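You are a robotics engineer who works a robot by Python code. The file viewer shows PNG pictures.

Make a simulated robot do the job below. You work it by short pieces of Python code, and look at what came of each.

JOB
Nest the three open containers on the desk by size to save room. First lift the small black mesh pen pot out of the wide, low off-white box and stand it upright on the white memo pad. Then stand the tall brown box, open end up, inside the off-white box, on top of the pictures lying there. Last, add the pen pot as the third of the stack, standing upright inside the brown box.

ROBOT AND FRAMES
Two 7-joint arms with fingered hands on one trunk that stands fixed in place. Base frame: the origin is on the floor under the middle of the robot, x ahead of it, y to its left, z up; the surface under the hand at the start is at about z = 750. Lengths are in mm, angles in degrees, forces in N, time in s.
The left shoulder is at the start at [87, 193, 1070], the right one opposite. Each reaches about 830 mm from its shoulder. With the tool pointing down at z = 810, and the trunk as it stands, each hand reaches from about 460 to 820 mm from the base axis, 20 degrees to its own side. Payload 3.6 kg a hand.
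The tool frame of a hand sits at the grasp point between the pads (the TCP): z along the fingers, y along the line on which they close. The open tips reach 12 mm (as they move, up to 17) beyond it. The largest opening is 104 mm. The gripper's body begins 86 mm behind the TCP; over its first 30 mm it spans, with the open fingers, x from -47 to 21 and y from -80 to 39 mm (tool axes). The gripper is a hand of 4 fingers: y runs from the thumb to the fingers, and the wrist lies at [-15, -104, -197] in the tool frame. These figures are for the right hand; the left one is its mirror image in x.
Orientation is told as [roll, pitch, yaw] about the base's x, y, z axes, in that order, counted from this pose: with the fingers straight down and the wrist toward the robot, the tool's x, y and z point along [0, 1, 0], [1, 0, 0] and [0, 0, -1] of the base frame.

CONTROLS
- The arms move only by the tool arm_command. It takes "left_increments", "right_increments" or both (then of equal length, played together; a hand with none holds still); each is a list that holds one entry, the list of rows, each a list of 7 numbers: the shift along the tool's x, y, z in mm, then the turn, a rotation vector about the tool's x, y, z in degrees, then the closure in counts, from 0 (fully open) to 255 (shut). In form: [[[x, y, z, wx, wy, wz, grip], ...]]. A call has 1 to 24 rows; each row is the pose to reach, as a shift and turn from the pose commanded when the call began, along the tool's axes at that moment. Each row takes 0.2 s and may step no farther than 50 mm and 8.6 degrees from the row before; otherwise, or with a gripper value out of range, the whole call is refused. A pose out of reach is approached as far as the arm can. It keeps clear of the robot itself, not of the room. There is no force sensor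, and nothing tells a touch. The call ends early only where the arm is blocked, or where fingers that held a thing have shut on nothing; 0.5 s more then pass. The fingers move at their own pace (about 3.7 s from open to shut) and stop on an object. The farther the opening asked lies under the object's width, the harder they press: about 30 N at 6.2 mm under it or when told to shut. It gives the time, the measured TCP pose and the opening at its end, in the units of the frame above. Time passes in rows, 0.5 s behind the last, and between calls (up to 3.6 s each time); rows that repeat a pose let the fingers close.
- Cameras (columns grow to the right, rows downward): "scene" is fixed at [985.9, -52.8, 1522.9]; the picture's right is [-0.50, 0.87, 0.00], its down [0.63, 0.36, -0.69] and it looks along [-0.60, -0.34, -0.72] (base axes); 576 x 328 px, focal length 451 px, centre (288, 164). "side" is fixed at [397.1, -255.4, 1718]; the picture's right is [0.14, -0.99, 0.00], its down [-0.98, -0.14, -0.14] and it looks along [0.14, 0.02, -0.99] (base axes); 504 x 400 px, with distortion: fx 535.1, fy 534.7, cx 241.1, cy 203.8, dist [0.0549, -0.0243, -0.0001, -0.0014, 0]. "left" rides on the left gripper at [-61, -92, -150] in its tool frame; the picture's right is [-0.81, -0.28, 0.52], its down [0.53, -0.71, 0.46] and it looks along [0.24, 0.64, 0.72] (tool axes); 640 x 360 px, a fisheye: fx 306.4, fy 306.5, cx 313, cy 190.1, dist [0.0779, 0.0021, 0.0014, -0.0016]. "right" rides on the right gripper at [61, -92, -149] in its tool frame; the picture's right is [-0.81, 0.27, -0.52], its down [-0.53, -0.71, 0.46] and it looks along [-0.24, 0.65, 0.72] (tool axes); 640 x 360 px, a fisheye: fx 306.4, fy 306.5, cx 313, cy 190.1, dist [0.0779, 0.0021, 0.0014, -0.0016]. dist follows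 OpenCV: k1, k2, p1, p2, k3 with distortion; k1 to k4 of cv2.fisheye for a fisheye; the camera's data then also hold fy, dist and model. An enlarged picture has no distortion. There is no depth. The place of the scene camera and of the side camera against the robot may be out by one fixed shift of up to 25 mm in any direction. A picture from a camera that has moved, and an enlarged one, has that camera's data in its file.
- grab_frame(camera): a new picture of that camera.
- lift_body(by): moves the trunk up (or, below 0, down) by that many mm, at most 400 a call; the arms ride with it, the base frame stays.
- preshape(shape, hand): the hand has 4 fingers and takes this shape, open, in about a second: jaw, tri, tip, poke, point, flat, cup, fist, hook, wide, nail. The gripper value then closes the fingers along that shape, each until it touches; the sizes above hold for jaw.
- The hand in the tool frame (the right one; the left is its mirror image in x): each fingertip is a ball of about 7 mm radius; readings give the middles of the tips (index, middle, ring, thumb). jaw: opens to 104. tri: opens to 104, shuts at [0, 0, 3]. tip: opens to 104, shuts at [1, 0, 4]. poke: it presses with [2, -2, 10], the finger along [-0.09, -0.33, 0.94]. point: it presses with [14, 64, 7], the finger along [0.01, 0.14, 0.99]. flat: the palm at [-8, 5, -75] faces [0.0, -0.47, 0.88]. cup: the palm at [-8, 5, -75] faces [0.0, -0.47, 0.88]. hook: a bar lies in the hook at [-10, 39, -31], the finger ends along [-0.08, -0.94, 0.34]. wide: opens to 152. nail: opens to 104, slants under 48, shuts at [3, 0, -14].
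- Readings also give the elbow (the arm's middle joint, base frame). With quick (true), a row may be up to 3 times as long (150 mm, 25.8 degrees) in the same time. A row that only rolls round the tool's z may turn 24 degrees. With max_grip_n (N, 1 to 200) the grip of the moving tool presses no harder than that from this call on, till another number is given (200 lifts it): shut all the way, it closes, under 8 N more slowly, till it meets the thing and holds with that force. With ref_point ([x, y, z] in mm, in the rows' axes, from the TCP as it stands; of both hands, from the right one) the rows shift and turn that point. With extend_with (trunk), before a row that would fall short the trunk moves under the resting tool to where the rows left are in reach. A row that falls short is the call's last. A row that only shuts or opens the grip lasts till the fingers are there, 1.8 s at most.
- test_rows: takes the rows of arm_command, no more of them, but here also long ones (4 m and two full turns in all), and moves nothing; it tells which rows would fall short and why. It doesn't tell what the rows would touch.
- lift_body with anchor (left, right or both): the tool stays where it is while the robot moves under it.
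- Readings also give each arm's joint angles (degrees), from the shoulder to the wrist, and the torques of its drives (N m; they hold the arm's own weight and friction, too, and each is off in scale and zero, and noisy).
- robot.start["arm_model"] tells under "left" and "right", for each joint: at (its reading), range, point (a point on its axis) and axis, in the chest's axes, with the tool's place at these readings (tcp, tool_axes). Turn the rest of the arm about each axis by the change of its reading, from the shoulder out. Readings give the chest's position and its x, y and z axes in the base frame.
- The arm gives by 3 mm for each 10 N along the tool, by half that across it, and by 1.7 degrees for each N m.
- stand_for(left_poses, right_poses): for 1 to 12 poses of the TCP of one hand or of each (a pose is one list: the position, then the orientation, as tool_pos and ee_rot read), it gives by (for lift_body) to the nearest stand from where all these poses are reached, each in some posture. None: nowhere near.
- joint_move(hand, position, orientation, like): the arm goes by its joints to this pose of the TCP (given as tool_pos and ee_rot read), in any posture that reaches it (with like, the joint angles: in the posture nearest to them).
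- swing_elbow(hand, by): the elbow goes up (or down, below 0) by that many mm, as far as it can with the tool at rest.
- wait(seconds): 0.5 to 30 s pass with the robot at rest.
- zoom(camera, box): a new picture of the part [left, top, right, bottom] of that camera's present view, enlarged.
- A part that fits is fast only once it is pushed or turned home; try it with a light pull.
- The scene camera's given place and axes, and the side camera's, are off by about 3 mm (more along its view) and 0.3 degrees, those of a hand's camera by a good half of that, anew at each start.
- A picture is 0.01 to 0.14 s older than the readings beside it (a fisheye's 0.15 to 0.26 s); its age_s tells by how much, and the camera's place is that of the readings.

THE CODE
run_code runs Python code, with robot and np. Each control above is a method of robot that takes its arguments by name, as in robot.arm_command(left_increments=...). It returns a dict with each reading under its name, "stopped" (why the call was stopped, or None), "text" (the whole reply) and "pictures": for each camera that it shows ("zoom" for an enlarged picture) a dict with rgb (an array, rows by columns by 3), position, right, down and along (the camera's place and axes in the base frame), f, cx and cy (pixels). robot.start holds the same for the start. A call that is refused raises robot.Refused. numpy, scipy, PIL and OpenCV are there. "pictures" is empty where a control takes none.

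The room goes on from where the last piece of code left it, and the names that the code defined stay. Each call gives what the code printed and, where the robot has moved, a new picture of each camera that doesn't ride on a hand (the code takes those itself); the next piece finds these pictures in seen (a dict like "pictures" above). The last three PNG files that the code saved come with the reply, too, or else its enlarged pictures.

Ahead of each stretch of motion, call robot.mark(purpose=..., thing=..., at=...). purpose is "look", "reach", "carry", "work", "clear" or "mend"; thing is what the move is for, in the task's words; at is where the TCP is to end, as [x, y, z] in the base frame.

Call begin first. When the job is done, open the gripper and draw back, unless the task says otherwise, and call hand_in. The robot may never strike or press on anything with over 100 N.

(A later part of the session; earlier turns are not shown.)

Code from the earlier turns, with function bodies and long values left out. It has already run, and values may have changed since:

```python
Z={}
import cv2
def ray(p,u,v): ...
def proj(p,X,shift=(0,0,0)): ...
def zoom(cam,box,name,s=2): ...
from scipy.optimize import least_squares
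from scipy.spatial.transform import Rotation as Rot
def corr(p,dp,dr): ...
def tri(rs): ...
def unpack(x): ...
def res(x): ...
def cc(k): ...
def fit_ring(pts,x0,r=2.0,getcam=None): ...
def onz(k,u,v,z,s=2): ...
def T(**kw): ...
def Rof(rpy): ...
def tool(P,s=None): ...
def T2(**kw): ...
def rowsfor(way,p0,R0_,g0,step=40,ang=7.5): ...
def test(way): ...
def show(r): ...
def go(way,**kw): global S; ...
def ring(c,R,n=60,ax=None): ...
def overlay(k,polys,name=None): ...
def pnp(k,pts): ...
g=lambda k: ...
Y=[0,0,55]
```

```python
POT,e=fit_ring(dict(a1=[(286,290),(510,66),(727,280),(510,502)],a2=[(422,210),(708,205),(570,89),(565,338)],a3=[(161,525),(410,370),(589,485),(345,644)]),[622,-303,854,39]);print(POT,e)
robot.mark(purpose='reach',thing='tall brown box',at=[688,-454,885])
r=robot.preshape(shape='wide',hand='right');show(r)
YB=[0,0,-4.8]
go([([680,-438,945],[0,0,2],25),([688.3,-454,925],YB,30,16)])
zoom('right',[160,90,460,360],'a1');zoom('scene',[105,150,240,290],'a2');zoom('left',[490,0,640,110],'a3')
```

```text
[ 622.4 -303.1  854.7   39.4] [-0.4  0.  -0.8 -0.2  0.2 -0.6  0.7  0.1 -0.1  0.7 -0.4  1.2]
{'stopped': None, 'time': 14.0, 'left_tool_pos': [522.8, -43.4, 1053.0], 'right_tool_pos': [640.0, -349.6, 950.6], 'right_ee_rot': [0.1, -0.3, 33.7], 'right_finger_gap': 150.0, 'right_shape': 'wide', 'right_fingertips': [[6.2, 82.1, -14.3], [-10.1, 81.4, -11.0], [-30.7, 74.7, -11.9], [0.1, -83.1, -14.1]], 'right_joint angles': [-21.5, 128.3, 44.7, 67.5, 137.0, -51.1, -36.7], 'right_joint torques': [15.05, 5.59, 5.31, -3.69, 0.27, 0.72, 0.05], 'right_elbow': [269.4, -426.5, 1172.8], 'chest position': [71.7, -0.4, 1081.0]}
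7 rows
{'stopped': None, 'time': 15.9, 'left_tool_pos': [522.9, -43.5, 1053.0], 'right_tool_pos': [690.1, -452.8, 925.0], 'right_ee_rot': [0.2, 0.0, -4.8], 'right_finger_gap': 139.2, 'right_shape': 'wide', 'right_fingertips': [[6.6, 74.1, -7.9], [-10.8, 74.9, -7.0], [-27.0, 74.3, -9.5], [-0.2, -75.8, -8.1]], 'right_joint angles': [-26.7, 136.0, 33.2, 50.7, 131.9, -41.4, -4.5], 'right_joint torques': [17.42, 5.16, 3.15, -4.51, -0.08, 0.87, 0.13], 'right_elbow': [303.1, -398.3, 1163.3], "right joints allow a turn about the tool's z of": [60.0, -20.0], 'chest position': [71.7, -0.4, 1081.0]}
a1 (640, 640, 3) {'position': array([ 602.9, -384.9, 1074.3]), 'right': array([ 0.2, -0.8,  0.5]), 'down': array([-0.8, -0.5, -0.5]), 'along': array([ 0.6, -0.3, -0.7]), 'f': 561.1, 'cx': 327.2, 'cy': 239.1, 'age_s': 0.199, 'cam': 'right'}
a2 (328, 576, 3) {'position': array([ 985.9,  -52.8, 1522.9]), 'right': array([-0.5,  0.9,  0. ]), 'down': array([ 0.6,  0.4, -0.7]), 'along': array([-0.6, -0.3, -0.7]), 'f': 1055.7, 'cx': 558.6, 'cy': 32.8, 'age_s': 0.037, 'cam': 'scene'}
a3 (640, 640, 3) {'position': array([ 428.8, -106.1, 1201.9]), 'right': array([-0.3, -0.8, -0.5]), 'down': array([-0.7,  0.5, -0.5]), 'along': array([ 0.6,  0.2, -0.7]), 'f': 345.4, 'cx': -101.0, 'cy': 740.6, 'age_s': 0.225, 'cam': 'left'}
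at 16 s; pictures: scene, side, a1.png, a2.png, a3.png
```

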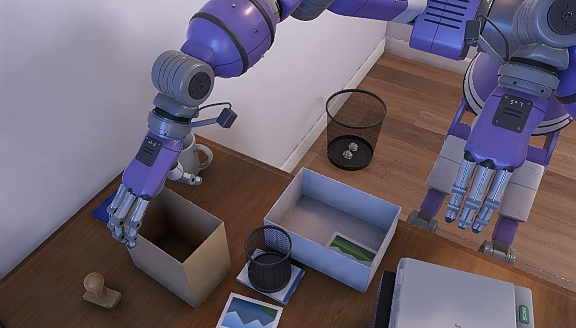

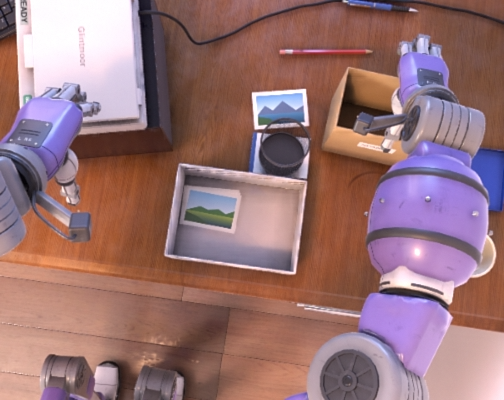

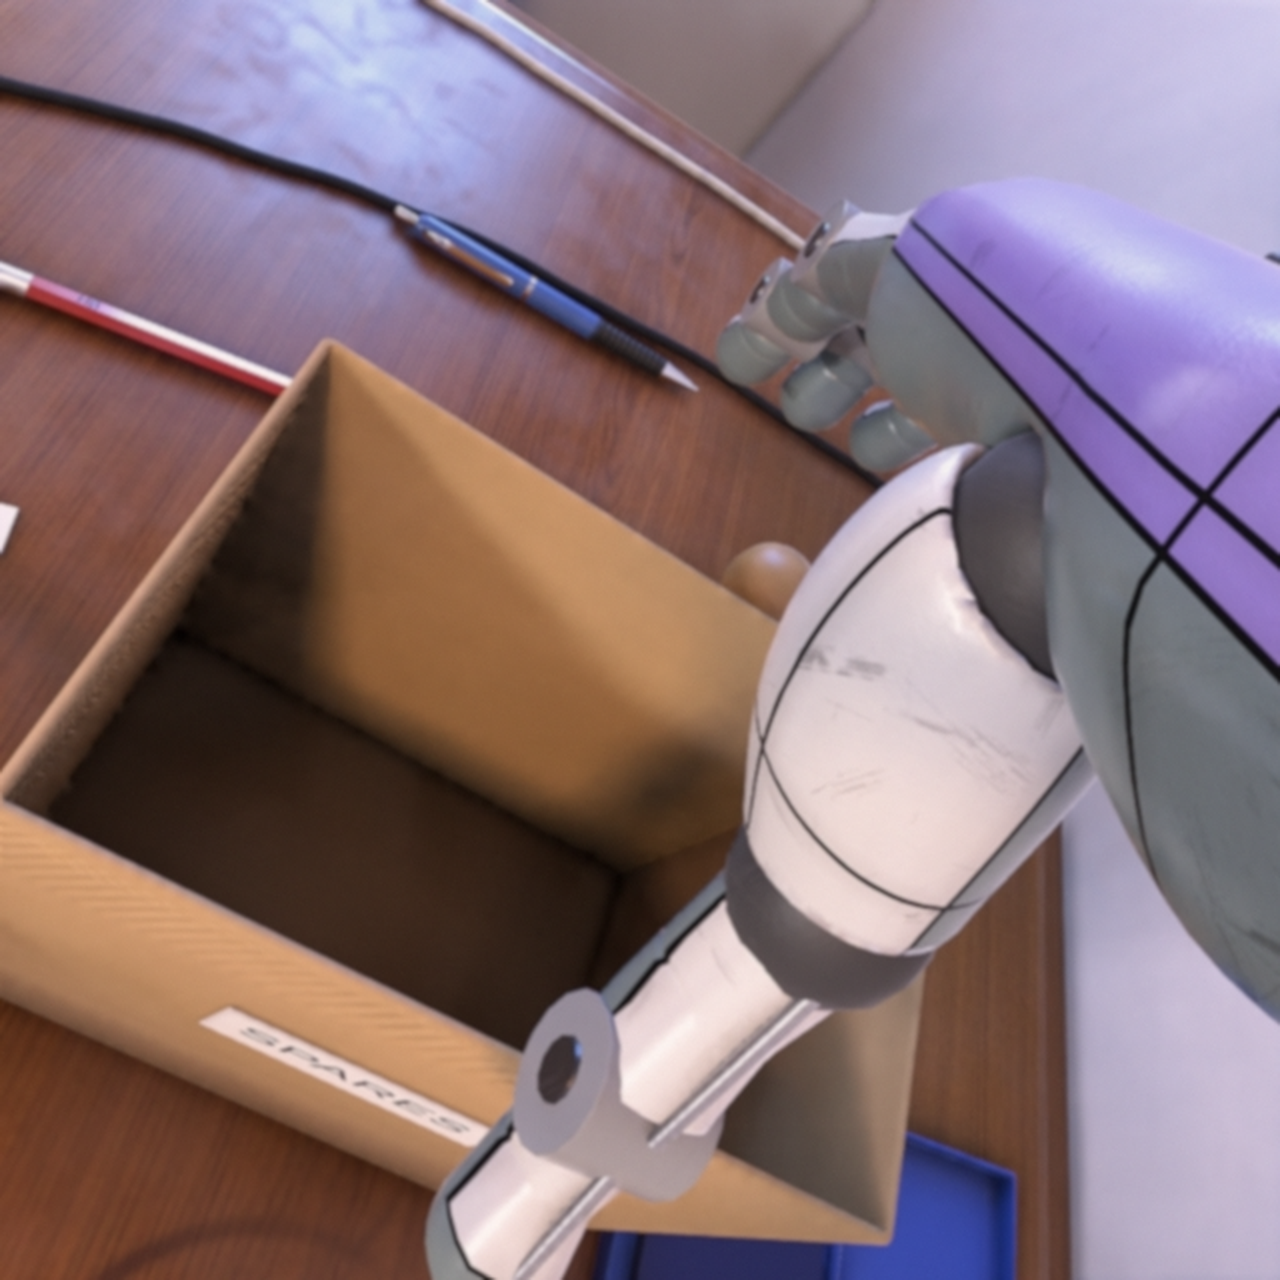

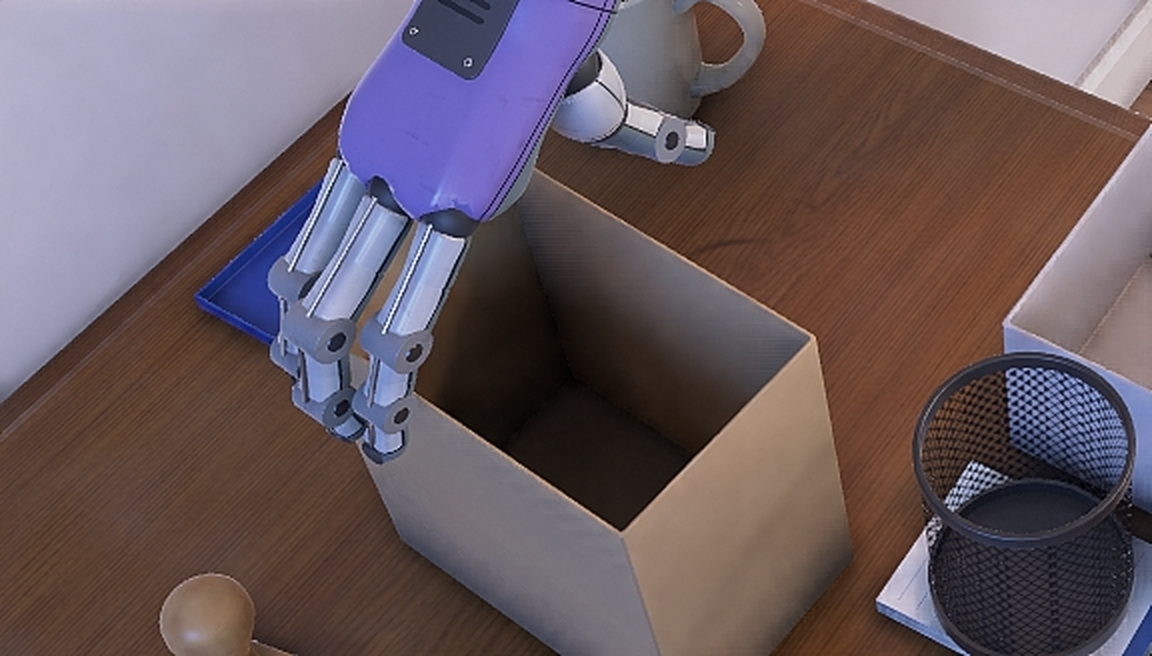

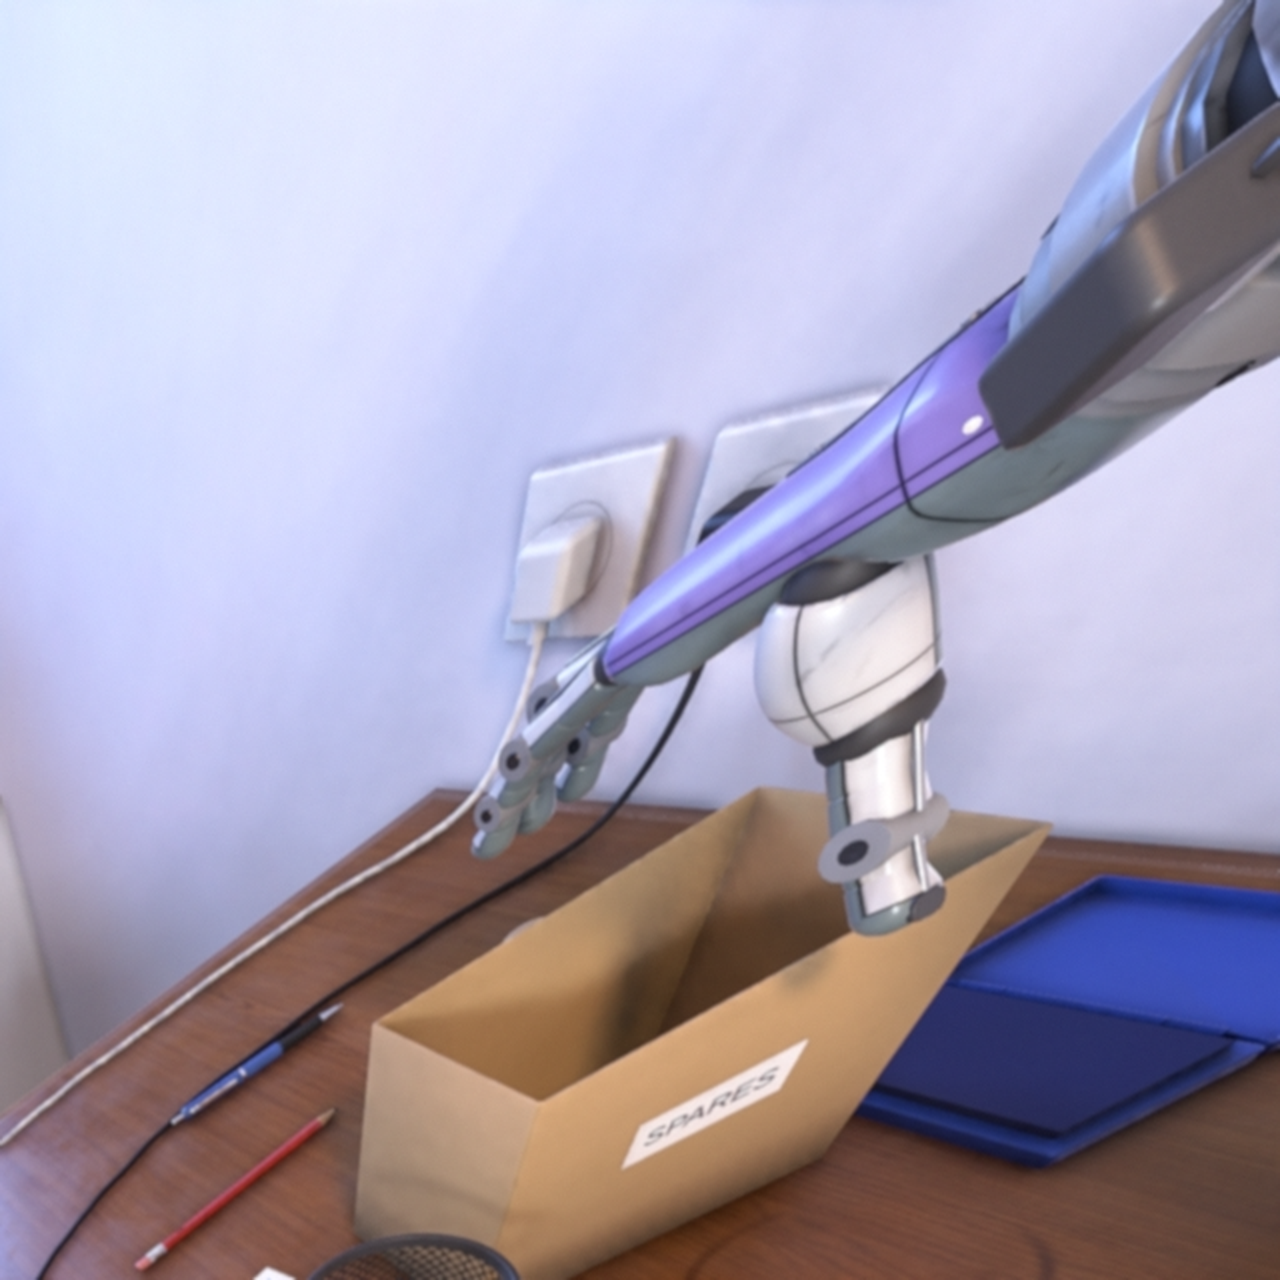

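```python
go([([687.5,-454,900],YB,42),([687,-454,884],YB,52,8),([687,-454,884],YB,255)],max_grip_n=10)
zoom('right',[160,90,460,360],'a1');zoom('scene',[105,165,240,305],'a2');zoom('left',[490,0,640,110],'a3')
```

```text
5 rows
{'stopped': None, 'time': 19.1, 'left_tool_pos': [522.6, -43.3, 1053.1], 'right_tool_pos': [687.1, -454.3, 884.5], 'right_ee_rot': [0.2, -0.1, -4.9], 'right_finger_gap': 102.8, 'right_shape': 'wide', 'right_fingertips': [[5.4, 58.3, 2.4], [-10.7, 51.6, 4.6], [-26.9, 50.7, -1.0], [0.1, -59.5, 1.0]], 'right_joint angles': [-30.4, 134.7, 33.4, 52.8, 131.0, -36.4, -4.0], 'right_joint torques': [16.14, 4.39, 3.69, -4.61, 0.03, 0.65, 0.03], 'right_elbow': [306.5, -404.0, 1145.5], "right joints allow a turn about the tool's z of": [70.0, -20.0], 'chest position': [71.4, -0.3, 1081.1]}
a1 (640, 640, 3) {'position': array([ 601.8, -385.7, 1035. ]), 'right': array([ 0.2, -0.8,  0.5]), 'down': array([-0.8, -0.5, -0.5]), 'along': array([ 0.6, -0.3, -0.7]), 'f': 561.1, 'cx': 327.2, 'cy': 239.1, 'age_s': 0.213, 'cam': 'right'}
a2 (328, 576, 3) {'position': array([ 985.9,  -52.8, 1522.9]), 'right': array([-0.5,  0.9,  0. ]), 'down': array([ 0.6,  0.4, -0.7]), 'along': array([-0.6, -0.3, -0.7]), 'f': 1055.7, 'cx': 558.6, 'cy': -2.3, 'age_s': 0.051, 'cam': 'scene'}
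a3 (640, 640, 3) {'position': array([ 428.6, -106. , 1202. ]), 'right': array([-0.3, -0.8, -0.5]), 'down': array([-0.7,  0.5, -0.5]), 'along': array([ 0.6,  0.2, -0.7]), 'f': 345.4, 'cx': -101.0, 'cy': 740.6, 'age_s': 0.206, 'cam': 'left'}
at 19 s; pictures: scene, side, a1.png, a2.png, a3.png
```

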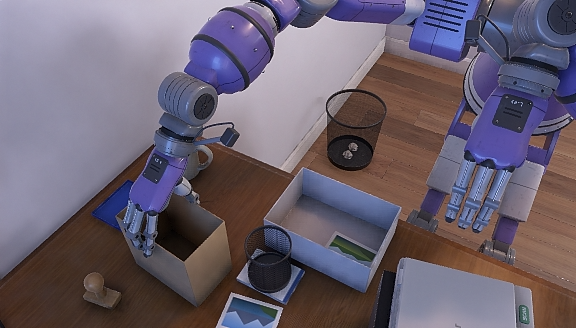

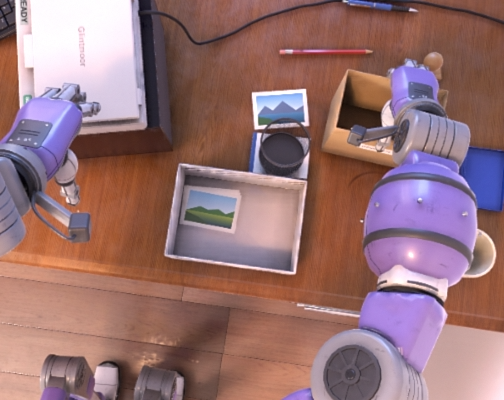

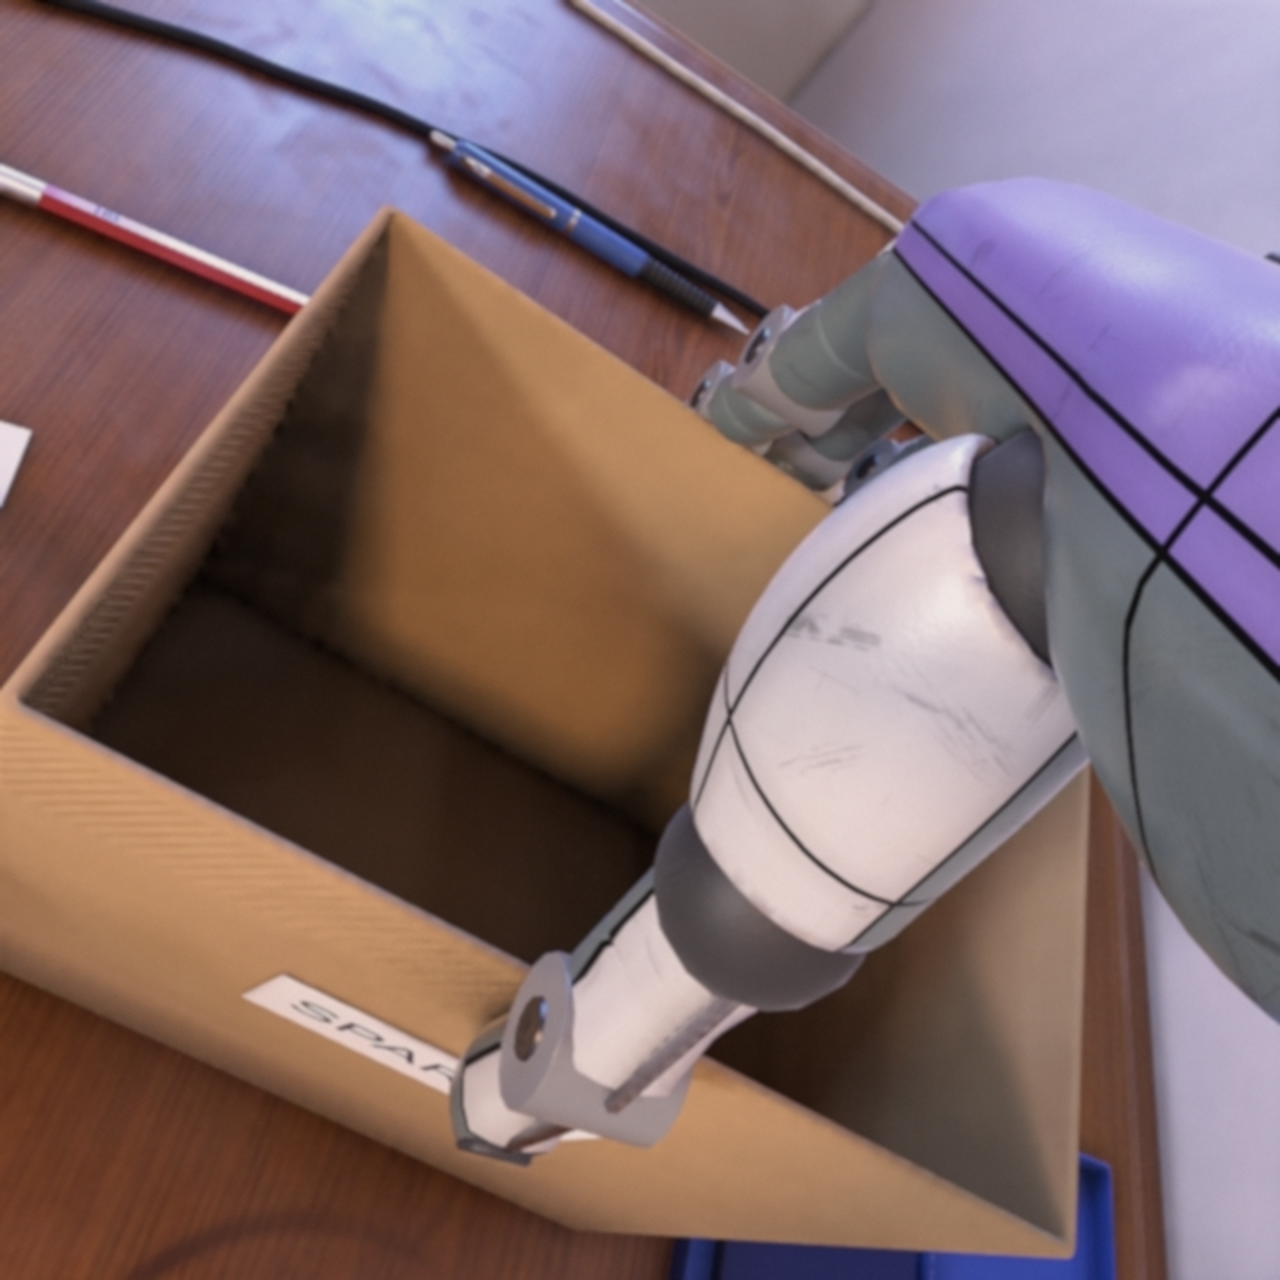

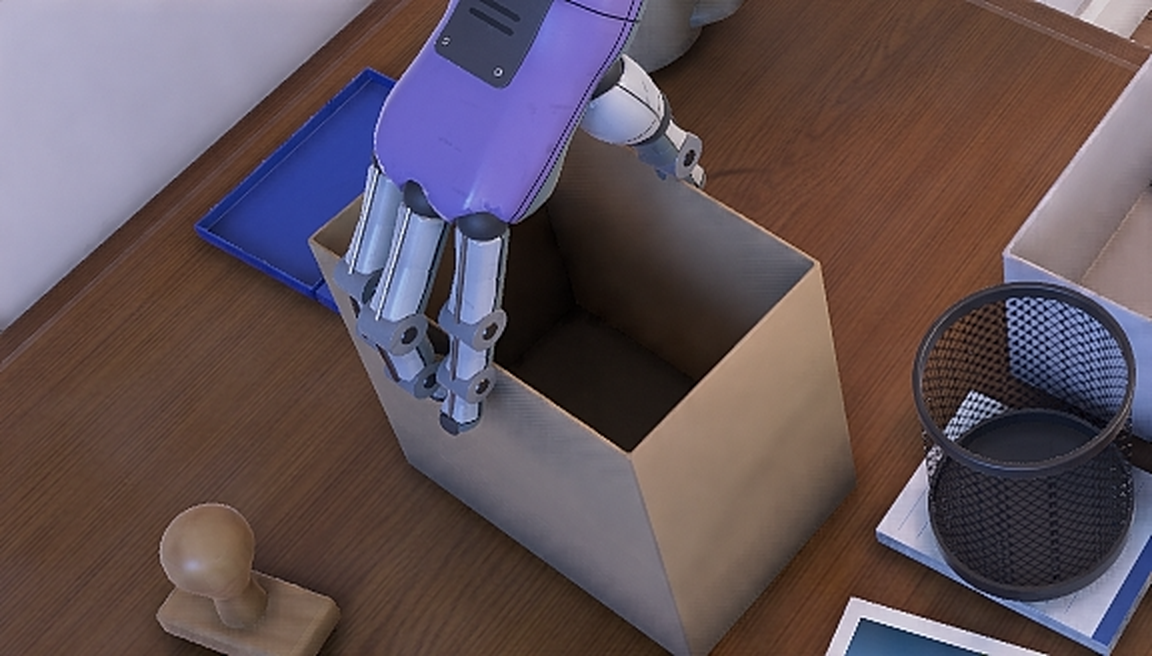

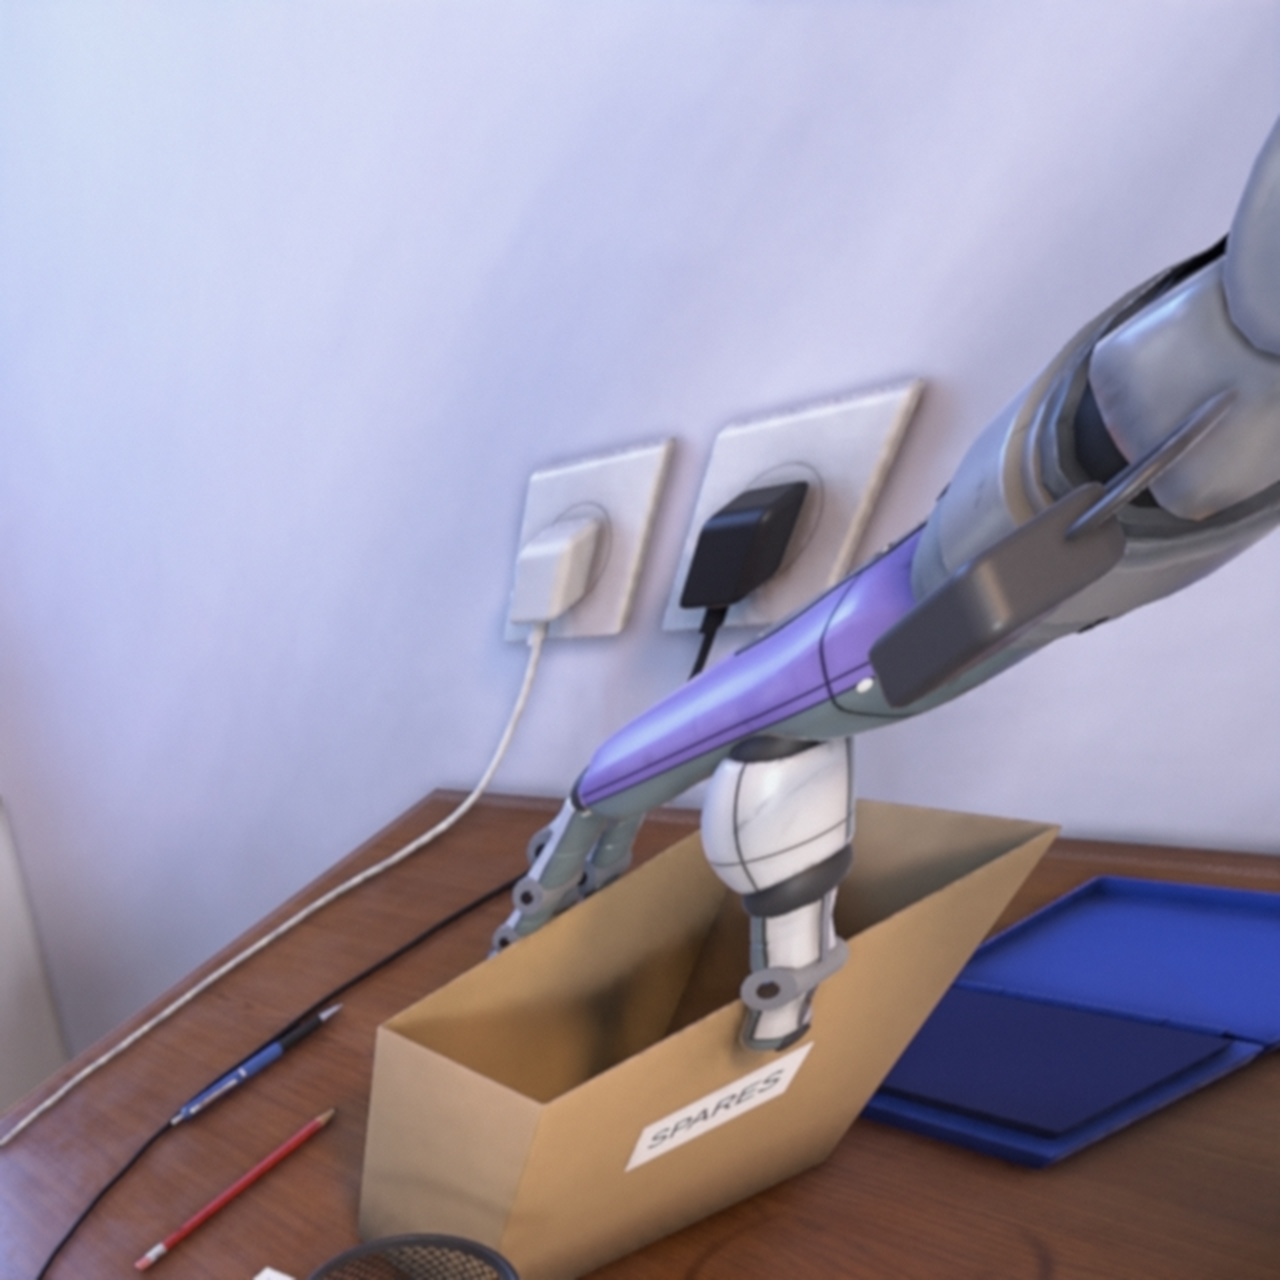

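```python
robot.mark(purpose='carry',thing='tall brown box',at=[498,-225,888])
go([([687,-454,892],YB,255),([687,-454,906],YB,255),([687,-454,926],YB,255)])
zoom('right',[160,90,460,360],'a1');zoom('scene',[95,155,240,305],'a2');zoom('left',[490,0,640,130],'a3')
```

```text
3 rows
{'stopped': None, 'time': 20.3, 'left_tool_pos': [523.0, -43.6, 1052.9], 'right_tool_pos': [686.6, -455.1, 928.3], 'right_ee_rot': [0.2, 0.0, -4.9], 'right_finger_gap': 97.3, 'right_shape': 'wide', 'right_fingertips': [[6.4, 53.8, 4.3], [-10.7, 51.6, 4.6], [-28.3, 49.9, -0.2], [1.5, -60.0, 0.8]], 'right_joint angles': [-25.7, 135.0, 33.7, 52.1, 130.2, -41.6, -3.8], 'right_joint torques': [16.95, 5.93, 3.83, -4.94, 0.08, 0.7, 0.04], 'right_elbow': [301.3, -401.0, 1166.2], "right joints allow a turn about the tool's z of": [70.0, -20.0], 'chest position': [71.9, -0.5, 1081.0]}
a1 (640, 640, 3) {'position': array([ 599.9, -386.4, 1077.6]), 'right': array([ 0.2, -0.8,  0.5]), 'down': array([-0.8, -0.5, -0.5]), 'along': array([ 0.6, -0.3, -0.7]), 'f': 561.1, 'cx': 327.2, 'cy': 239.1, 'age_s': 0.201, 'cam': 'right'}
a2 (328, 576, 3) {'position': array([ 985.9,  -52.8, 1522.9]), 'right': array([-0.5,  0.9,  0. ]), 'down': array([ 0.6,  0.4, -0.7]), 'along': array([-0.6, -0.3, -0.7]), 'f': 985.3, 'cx': 551.5, 'cy': 19.7, 'age_s': 0.039, 'cam': 'scene'}
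a3 (640, 640, 3) {'position': array([ 429. , -106.3, 1201.8]), 'right': array([-0.3, -0.8, -0.5]), 'down': array([-0.7,  0.5, -0.5]), 'along': array([ 0.6,  0.2, -0.7]), 'f': 332.0, 'cx': -72.1, 'cy': 711.8, 'age_s': 0.194, 'cam': 'left'}
at 20 s; pictures: scene, side, a1.png, a2.png, a3.png
```

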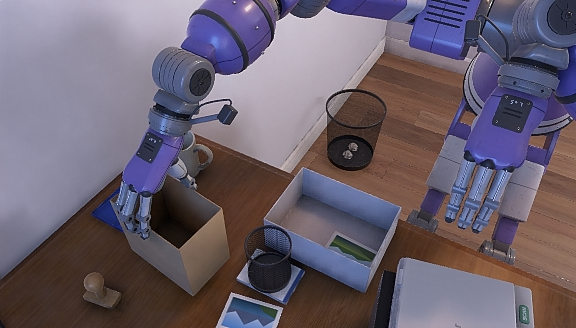

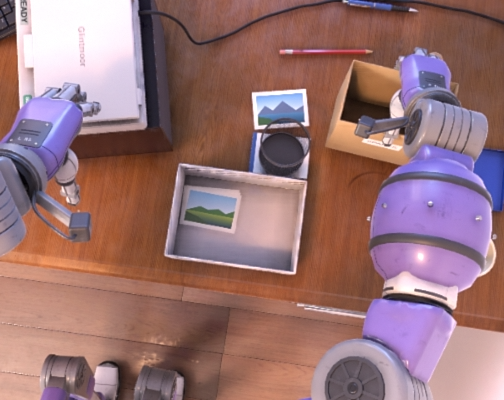

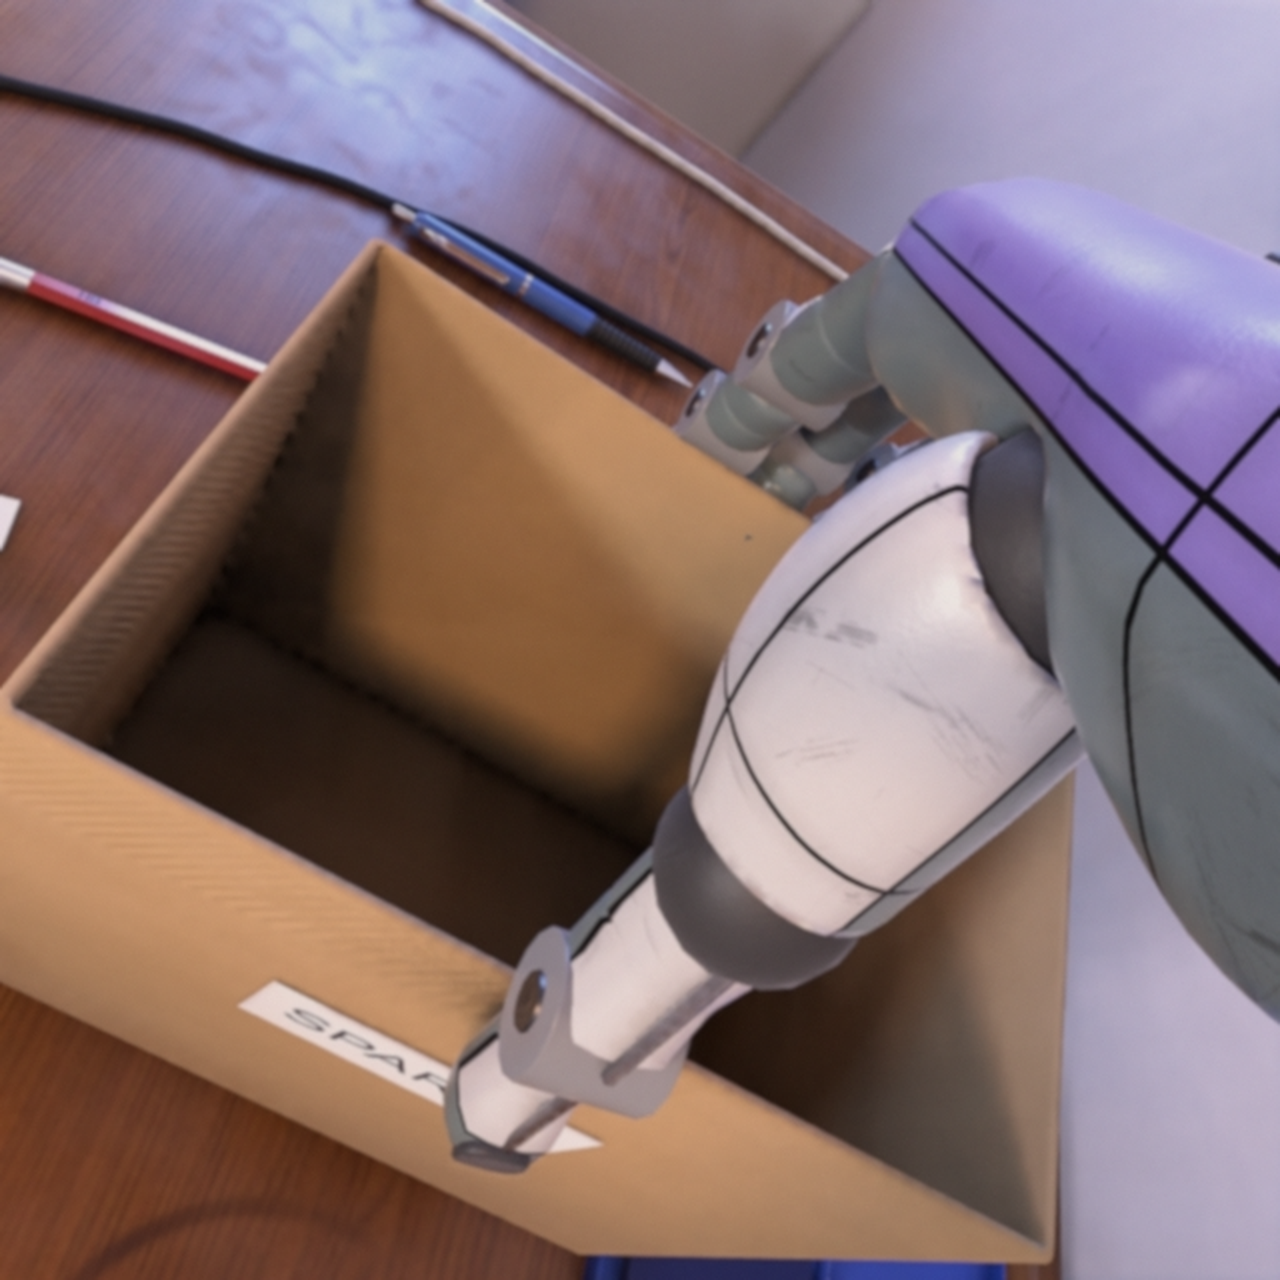

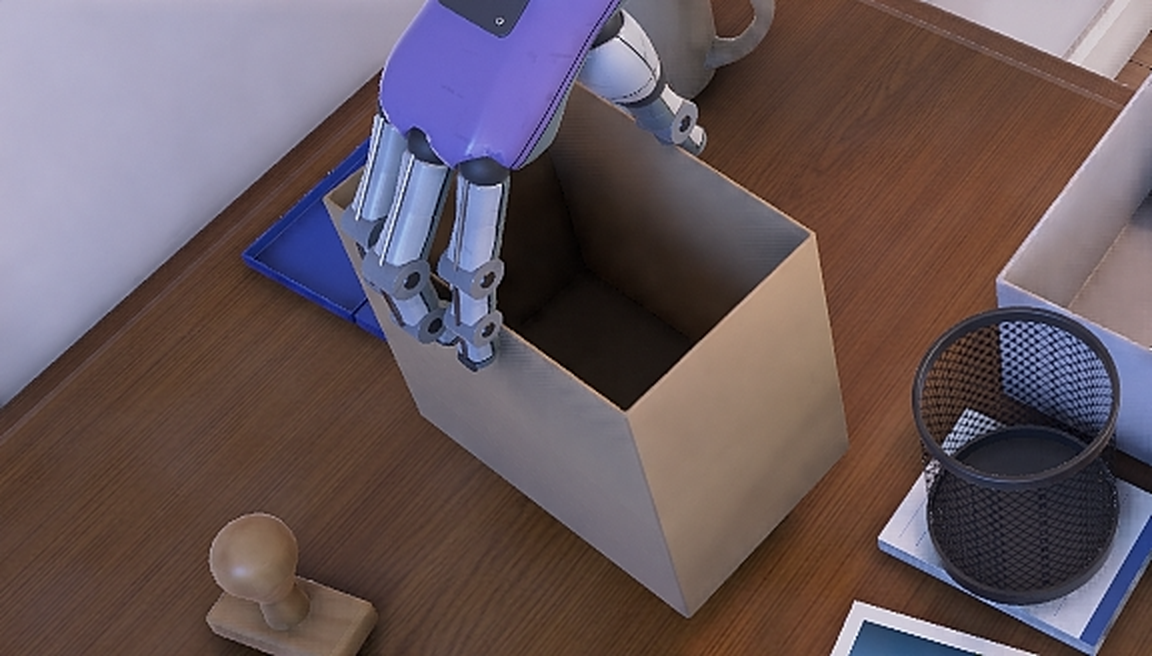

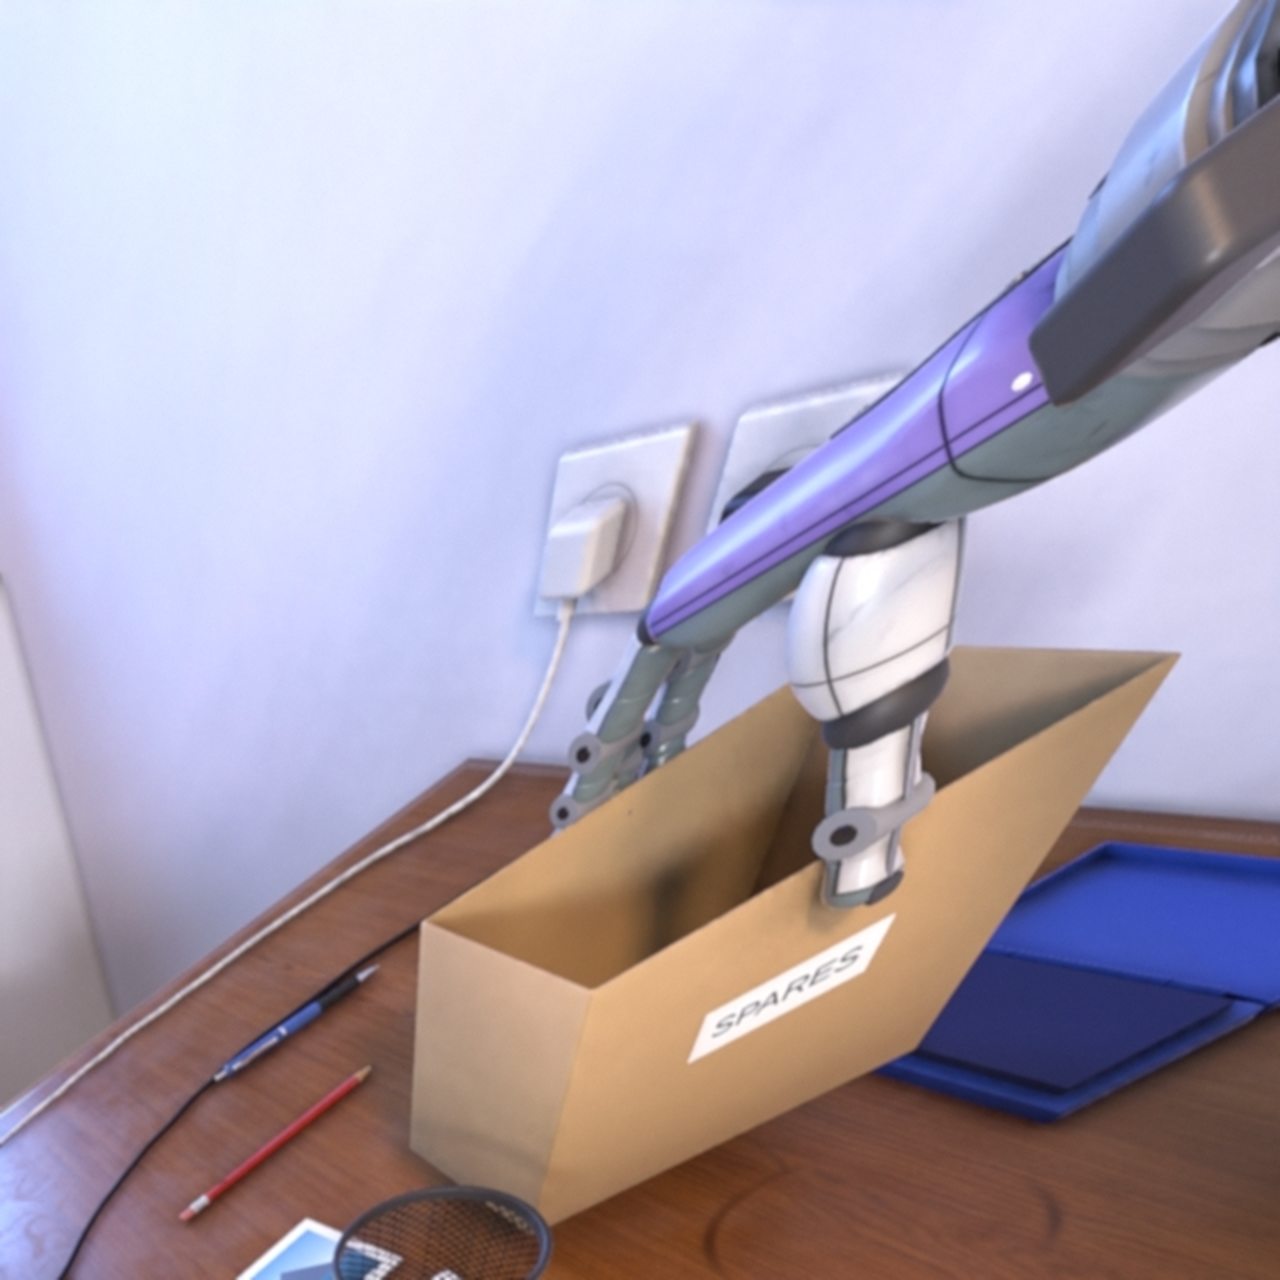

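```python
BW,BL,BH=98.2,157.2,148.6
BC={}
for a,sx in(('F',1),('N',-1)):
    for b,sy in(('L',1),('R',-1)):
        BC['B_'+a+b]=np.array([sx*BW/2,sy*BL/2,0]);BC['b_'+a+b]=np.array([sx*BW/2,sy*BL/2,-BH])
def fit_box(o,x0):
    rays=[(n,ray(cc(k),u/2,v/2),(0.5 if Z[k]['cam']=='right' else 1)) for k,d in o.items() for n,(u,v) in d.items()]
    def f(x):
        R=Rot.from_euler('xyz',x[3:],degrees=True).as_matrix();r=[]
        for n,(oo,d),w in rays:
            P=x[:3]+R@BC[n]-oo;r+=list(w*(P-d*(P@d)))
        return r
    s=least_squares(f,np.r_[x0,0,0,0]);R=Rot.from_euler('xyz',s.x[3:],degrees=True).as_matrix()
    print('box',s.x,'maxres',np.abs(s.fun).max());P={n:s.x[:3]+R@BC[n] for n in BC};print(P)
    return s.x,P
fit_box(dict(a1=dict(B_FL=(377,241),B_NL=(5,700),B_NR=(1048,1257)),a2=dict(B_FL=(627,413),B_NL=(813,232),B_FR=(324,200),b_FL=(689,618),b_NL=(848,446),b_FR=(421,413)),a3=dict(B_FL=(424,922),B_NL=(592,990),B_NR=(1180,654),b_FL=(411,1147),b_NR=(918,1048))),[688,-457,940])
old=Z['a1']
zoom('right',[160,90,460,360],'a1');
```

```text
box [ 683.8 -457.8  936.7   -1.8    1.    -6.1] maxres 1.974344311390979
{'B_FL': array([ 741. , -384.9,  933.4]), 'b_FL': array([ 737.9, -389.2,  784.9]), 'B_FR': array([ 724.2, -541.1,  938.3]), 'b_FR': array([ 721.2, -545.4,  789.8]), 'B_NL': array([ 643.4, -374.4,  935.1]), 'b_NL': array([ 640.3, -378.7,  786.6]), 'B_NR': array([ 626.6, -530.6,  940. ]), 'b_NR': array([ 623.6, -534.9,  791.5])}
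a1 (640, 640, 3) {'position': array([ 599.9, -386.4, 1077.6]), 'right': array([ 0.2, -0.8,  0.5]), 'down': array([-0.8, -0.5, -0.5]), 'along': array([ 0.6, -0.3, -0.7]), 'f': 561.1, 'cx': 327.2, 'cy': 239.1, 'age_s': 0.201, 'cam': 'right'}
at 20 s; pictures: a1.png
```

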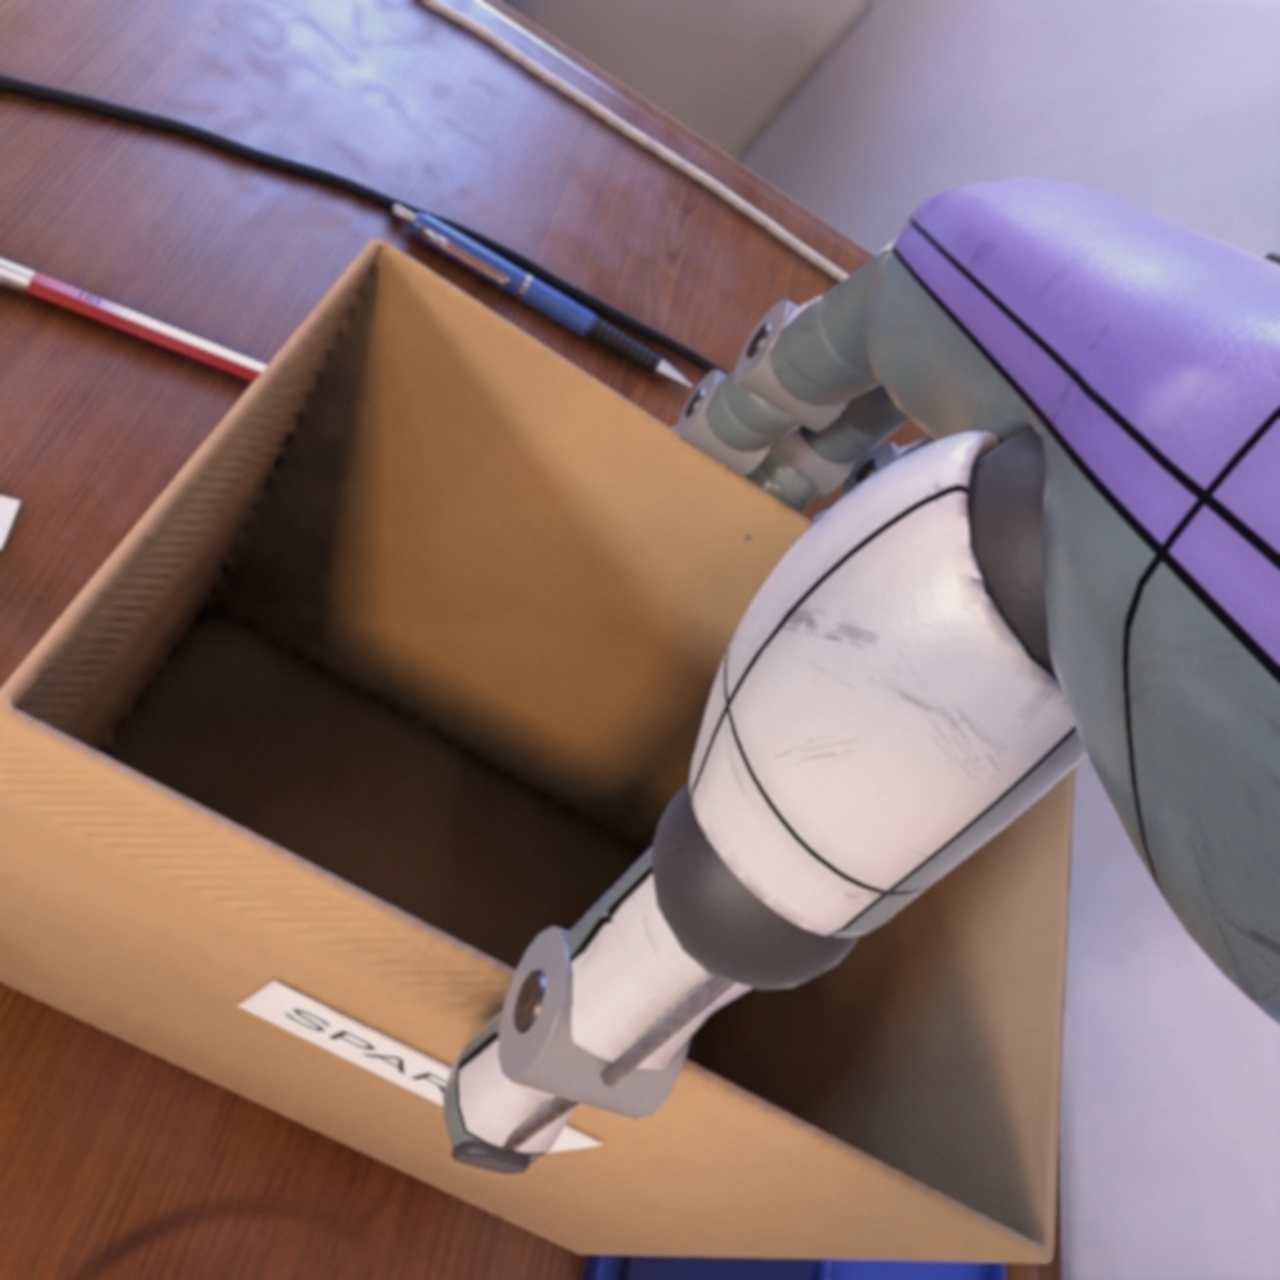

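```python
old=Z['a1']
go([([686,-454,942],YB,255),([683,-453,960],YB,255)])
zoom('right',[160,90,460,360],'a1')
def track(a,b,pts):
    A=cv2.cvtColor(a['rgb'],cv2.COLOR_RGB2GRAY);B=cv2.cvtColor(b['rgb'],cv2.COLOR_RGB2GRAY);out=[]
    for u,v in pts:
        u//=2;v//=2;t=A[v-12:v+12,u-12:u+12];s=B[max(0,v-40):v+40,max(0,u-40):u+40]
        m=cv2.matchTemplate(s,t,cv2.TM_CCOEFF_NORMED);_,mx,_,l=cv2.minMaxLoc(m)
        out.append((l[0]+max(0,u-40)+12-u,l[1]+max(0,v-40)+12-v,round(mx,2)))
    return out
print(track(old,Z['a1'],[(377,265),(270,1000),(1030,1235)]))
```

```text
2 rows
{'stopped': None, 'time': 21.1, 'left_tool_pos': [522.8, -43.5, 1053.0], 'right_tool_pos': [683.7, -453.4, 963.4], 'right_ee_rot': [0.2, -0.1, -4.9], 'right_finger_gap': 96.4, 'right_shape': 'wide', 'right_fingertips': [[5.5, 52.1, 3.1], [-10.7, 51.6, 4.6], [-28.0, 50.8, -0.5], [1.2, -60.9, 1.0]], 'right_joint angles': [-22.5, 135.5, 34.1, 51.2, 129.8, -45.7, -3.6], 'right_joint torques': [15.74, 6.82, 4.1, -5.15, 0.08, 0.79, 0.05], 'right_elbow': [297.4, -402.0, 1179.6], "right joints allow a turn about the tool's z of": [60.0, -20.0], 'chest position': [71.7, -0.5, 1081.0]}
a1 (640, 640, 3) {'position': array([ 596.7, -385.2, 1111.1]), 'right': array([ 0.2, -0.8,  0.5]), 'down': array([-0.8, -0.5, -0.5]), 'along': array([ 0.6, -0.3, -0.7]), 'f': 561.1, 'cx': 327.2, 'cy': 239.1, 'age_s': 0.205, 'cam': 'right'}
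[(4, -5, 0.95), (-2, -6, 0.99), (-6, -2, 0.97)]
at 21 s; pictures: scene, side, a1.png
```

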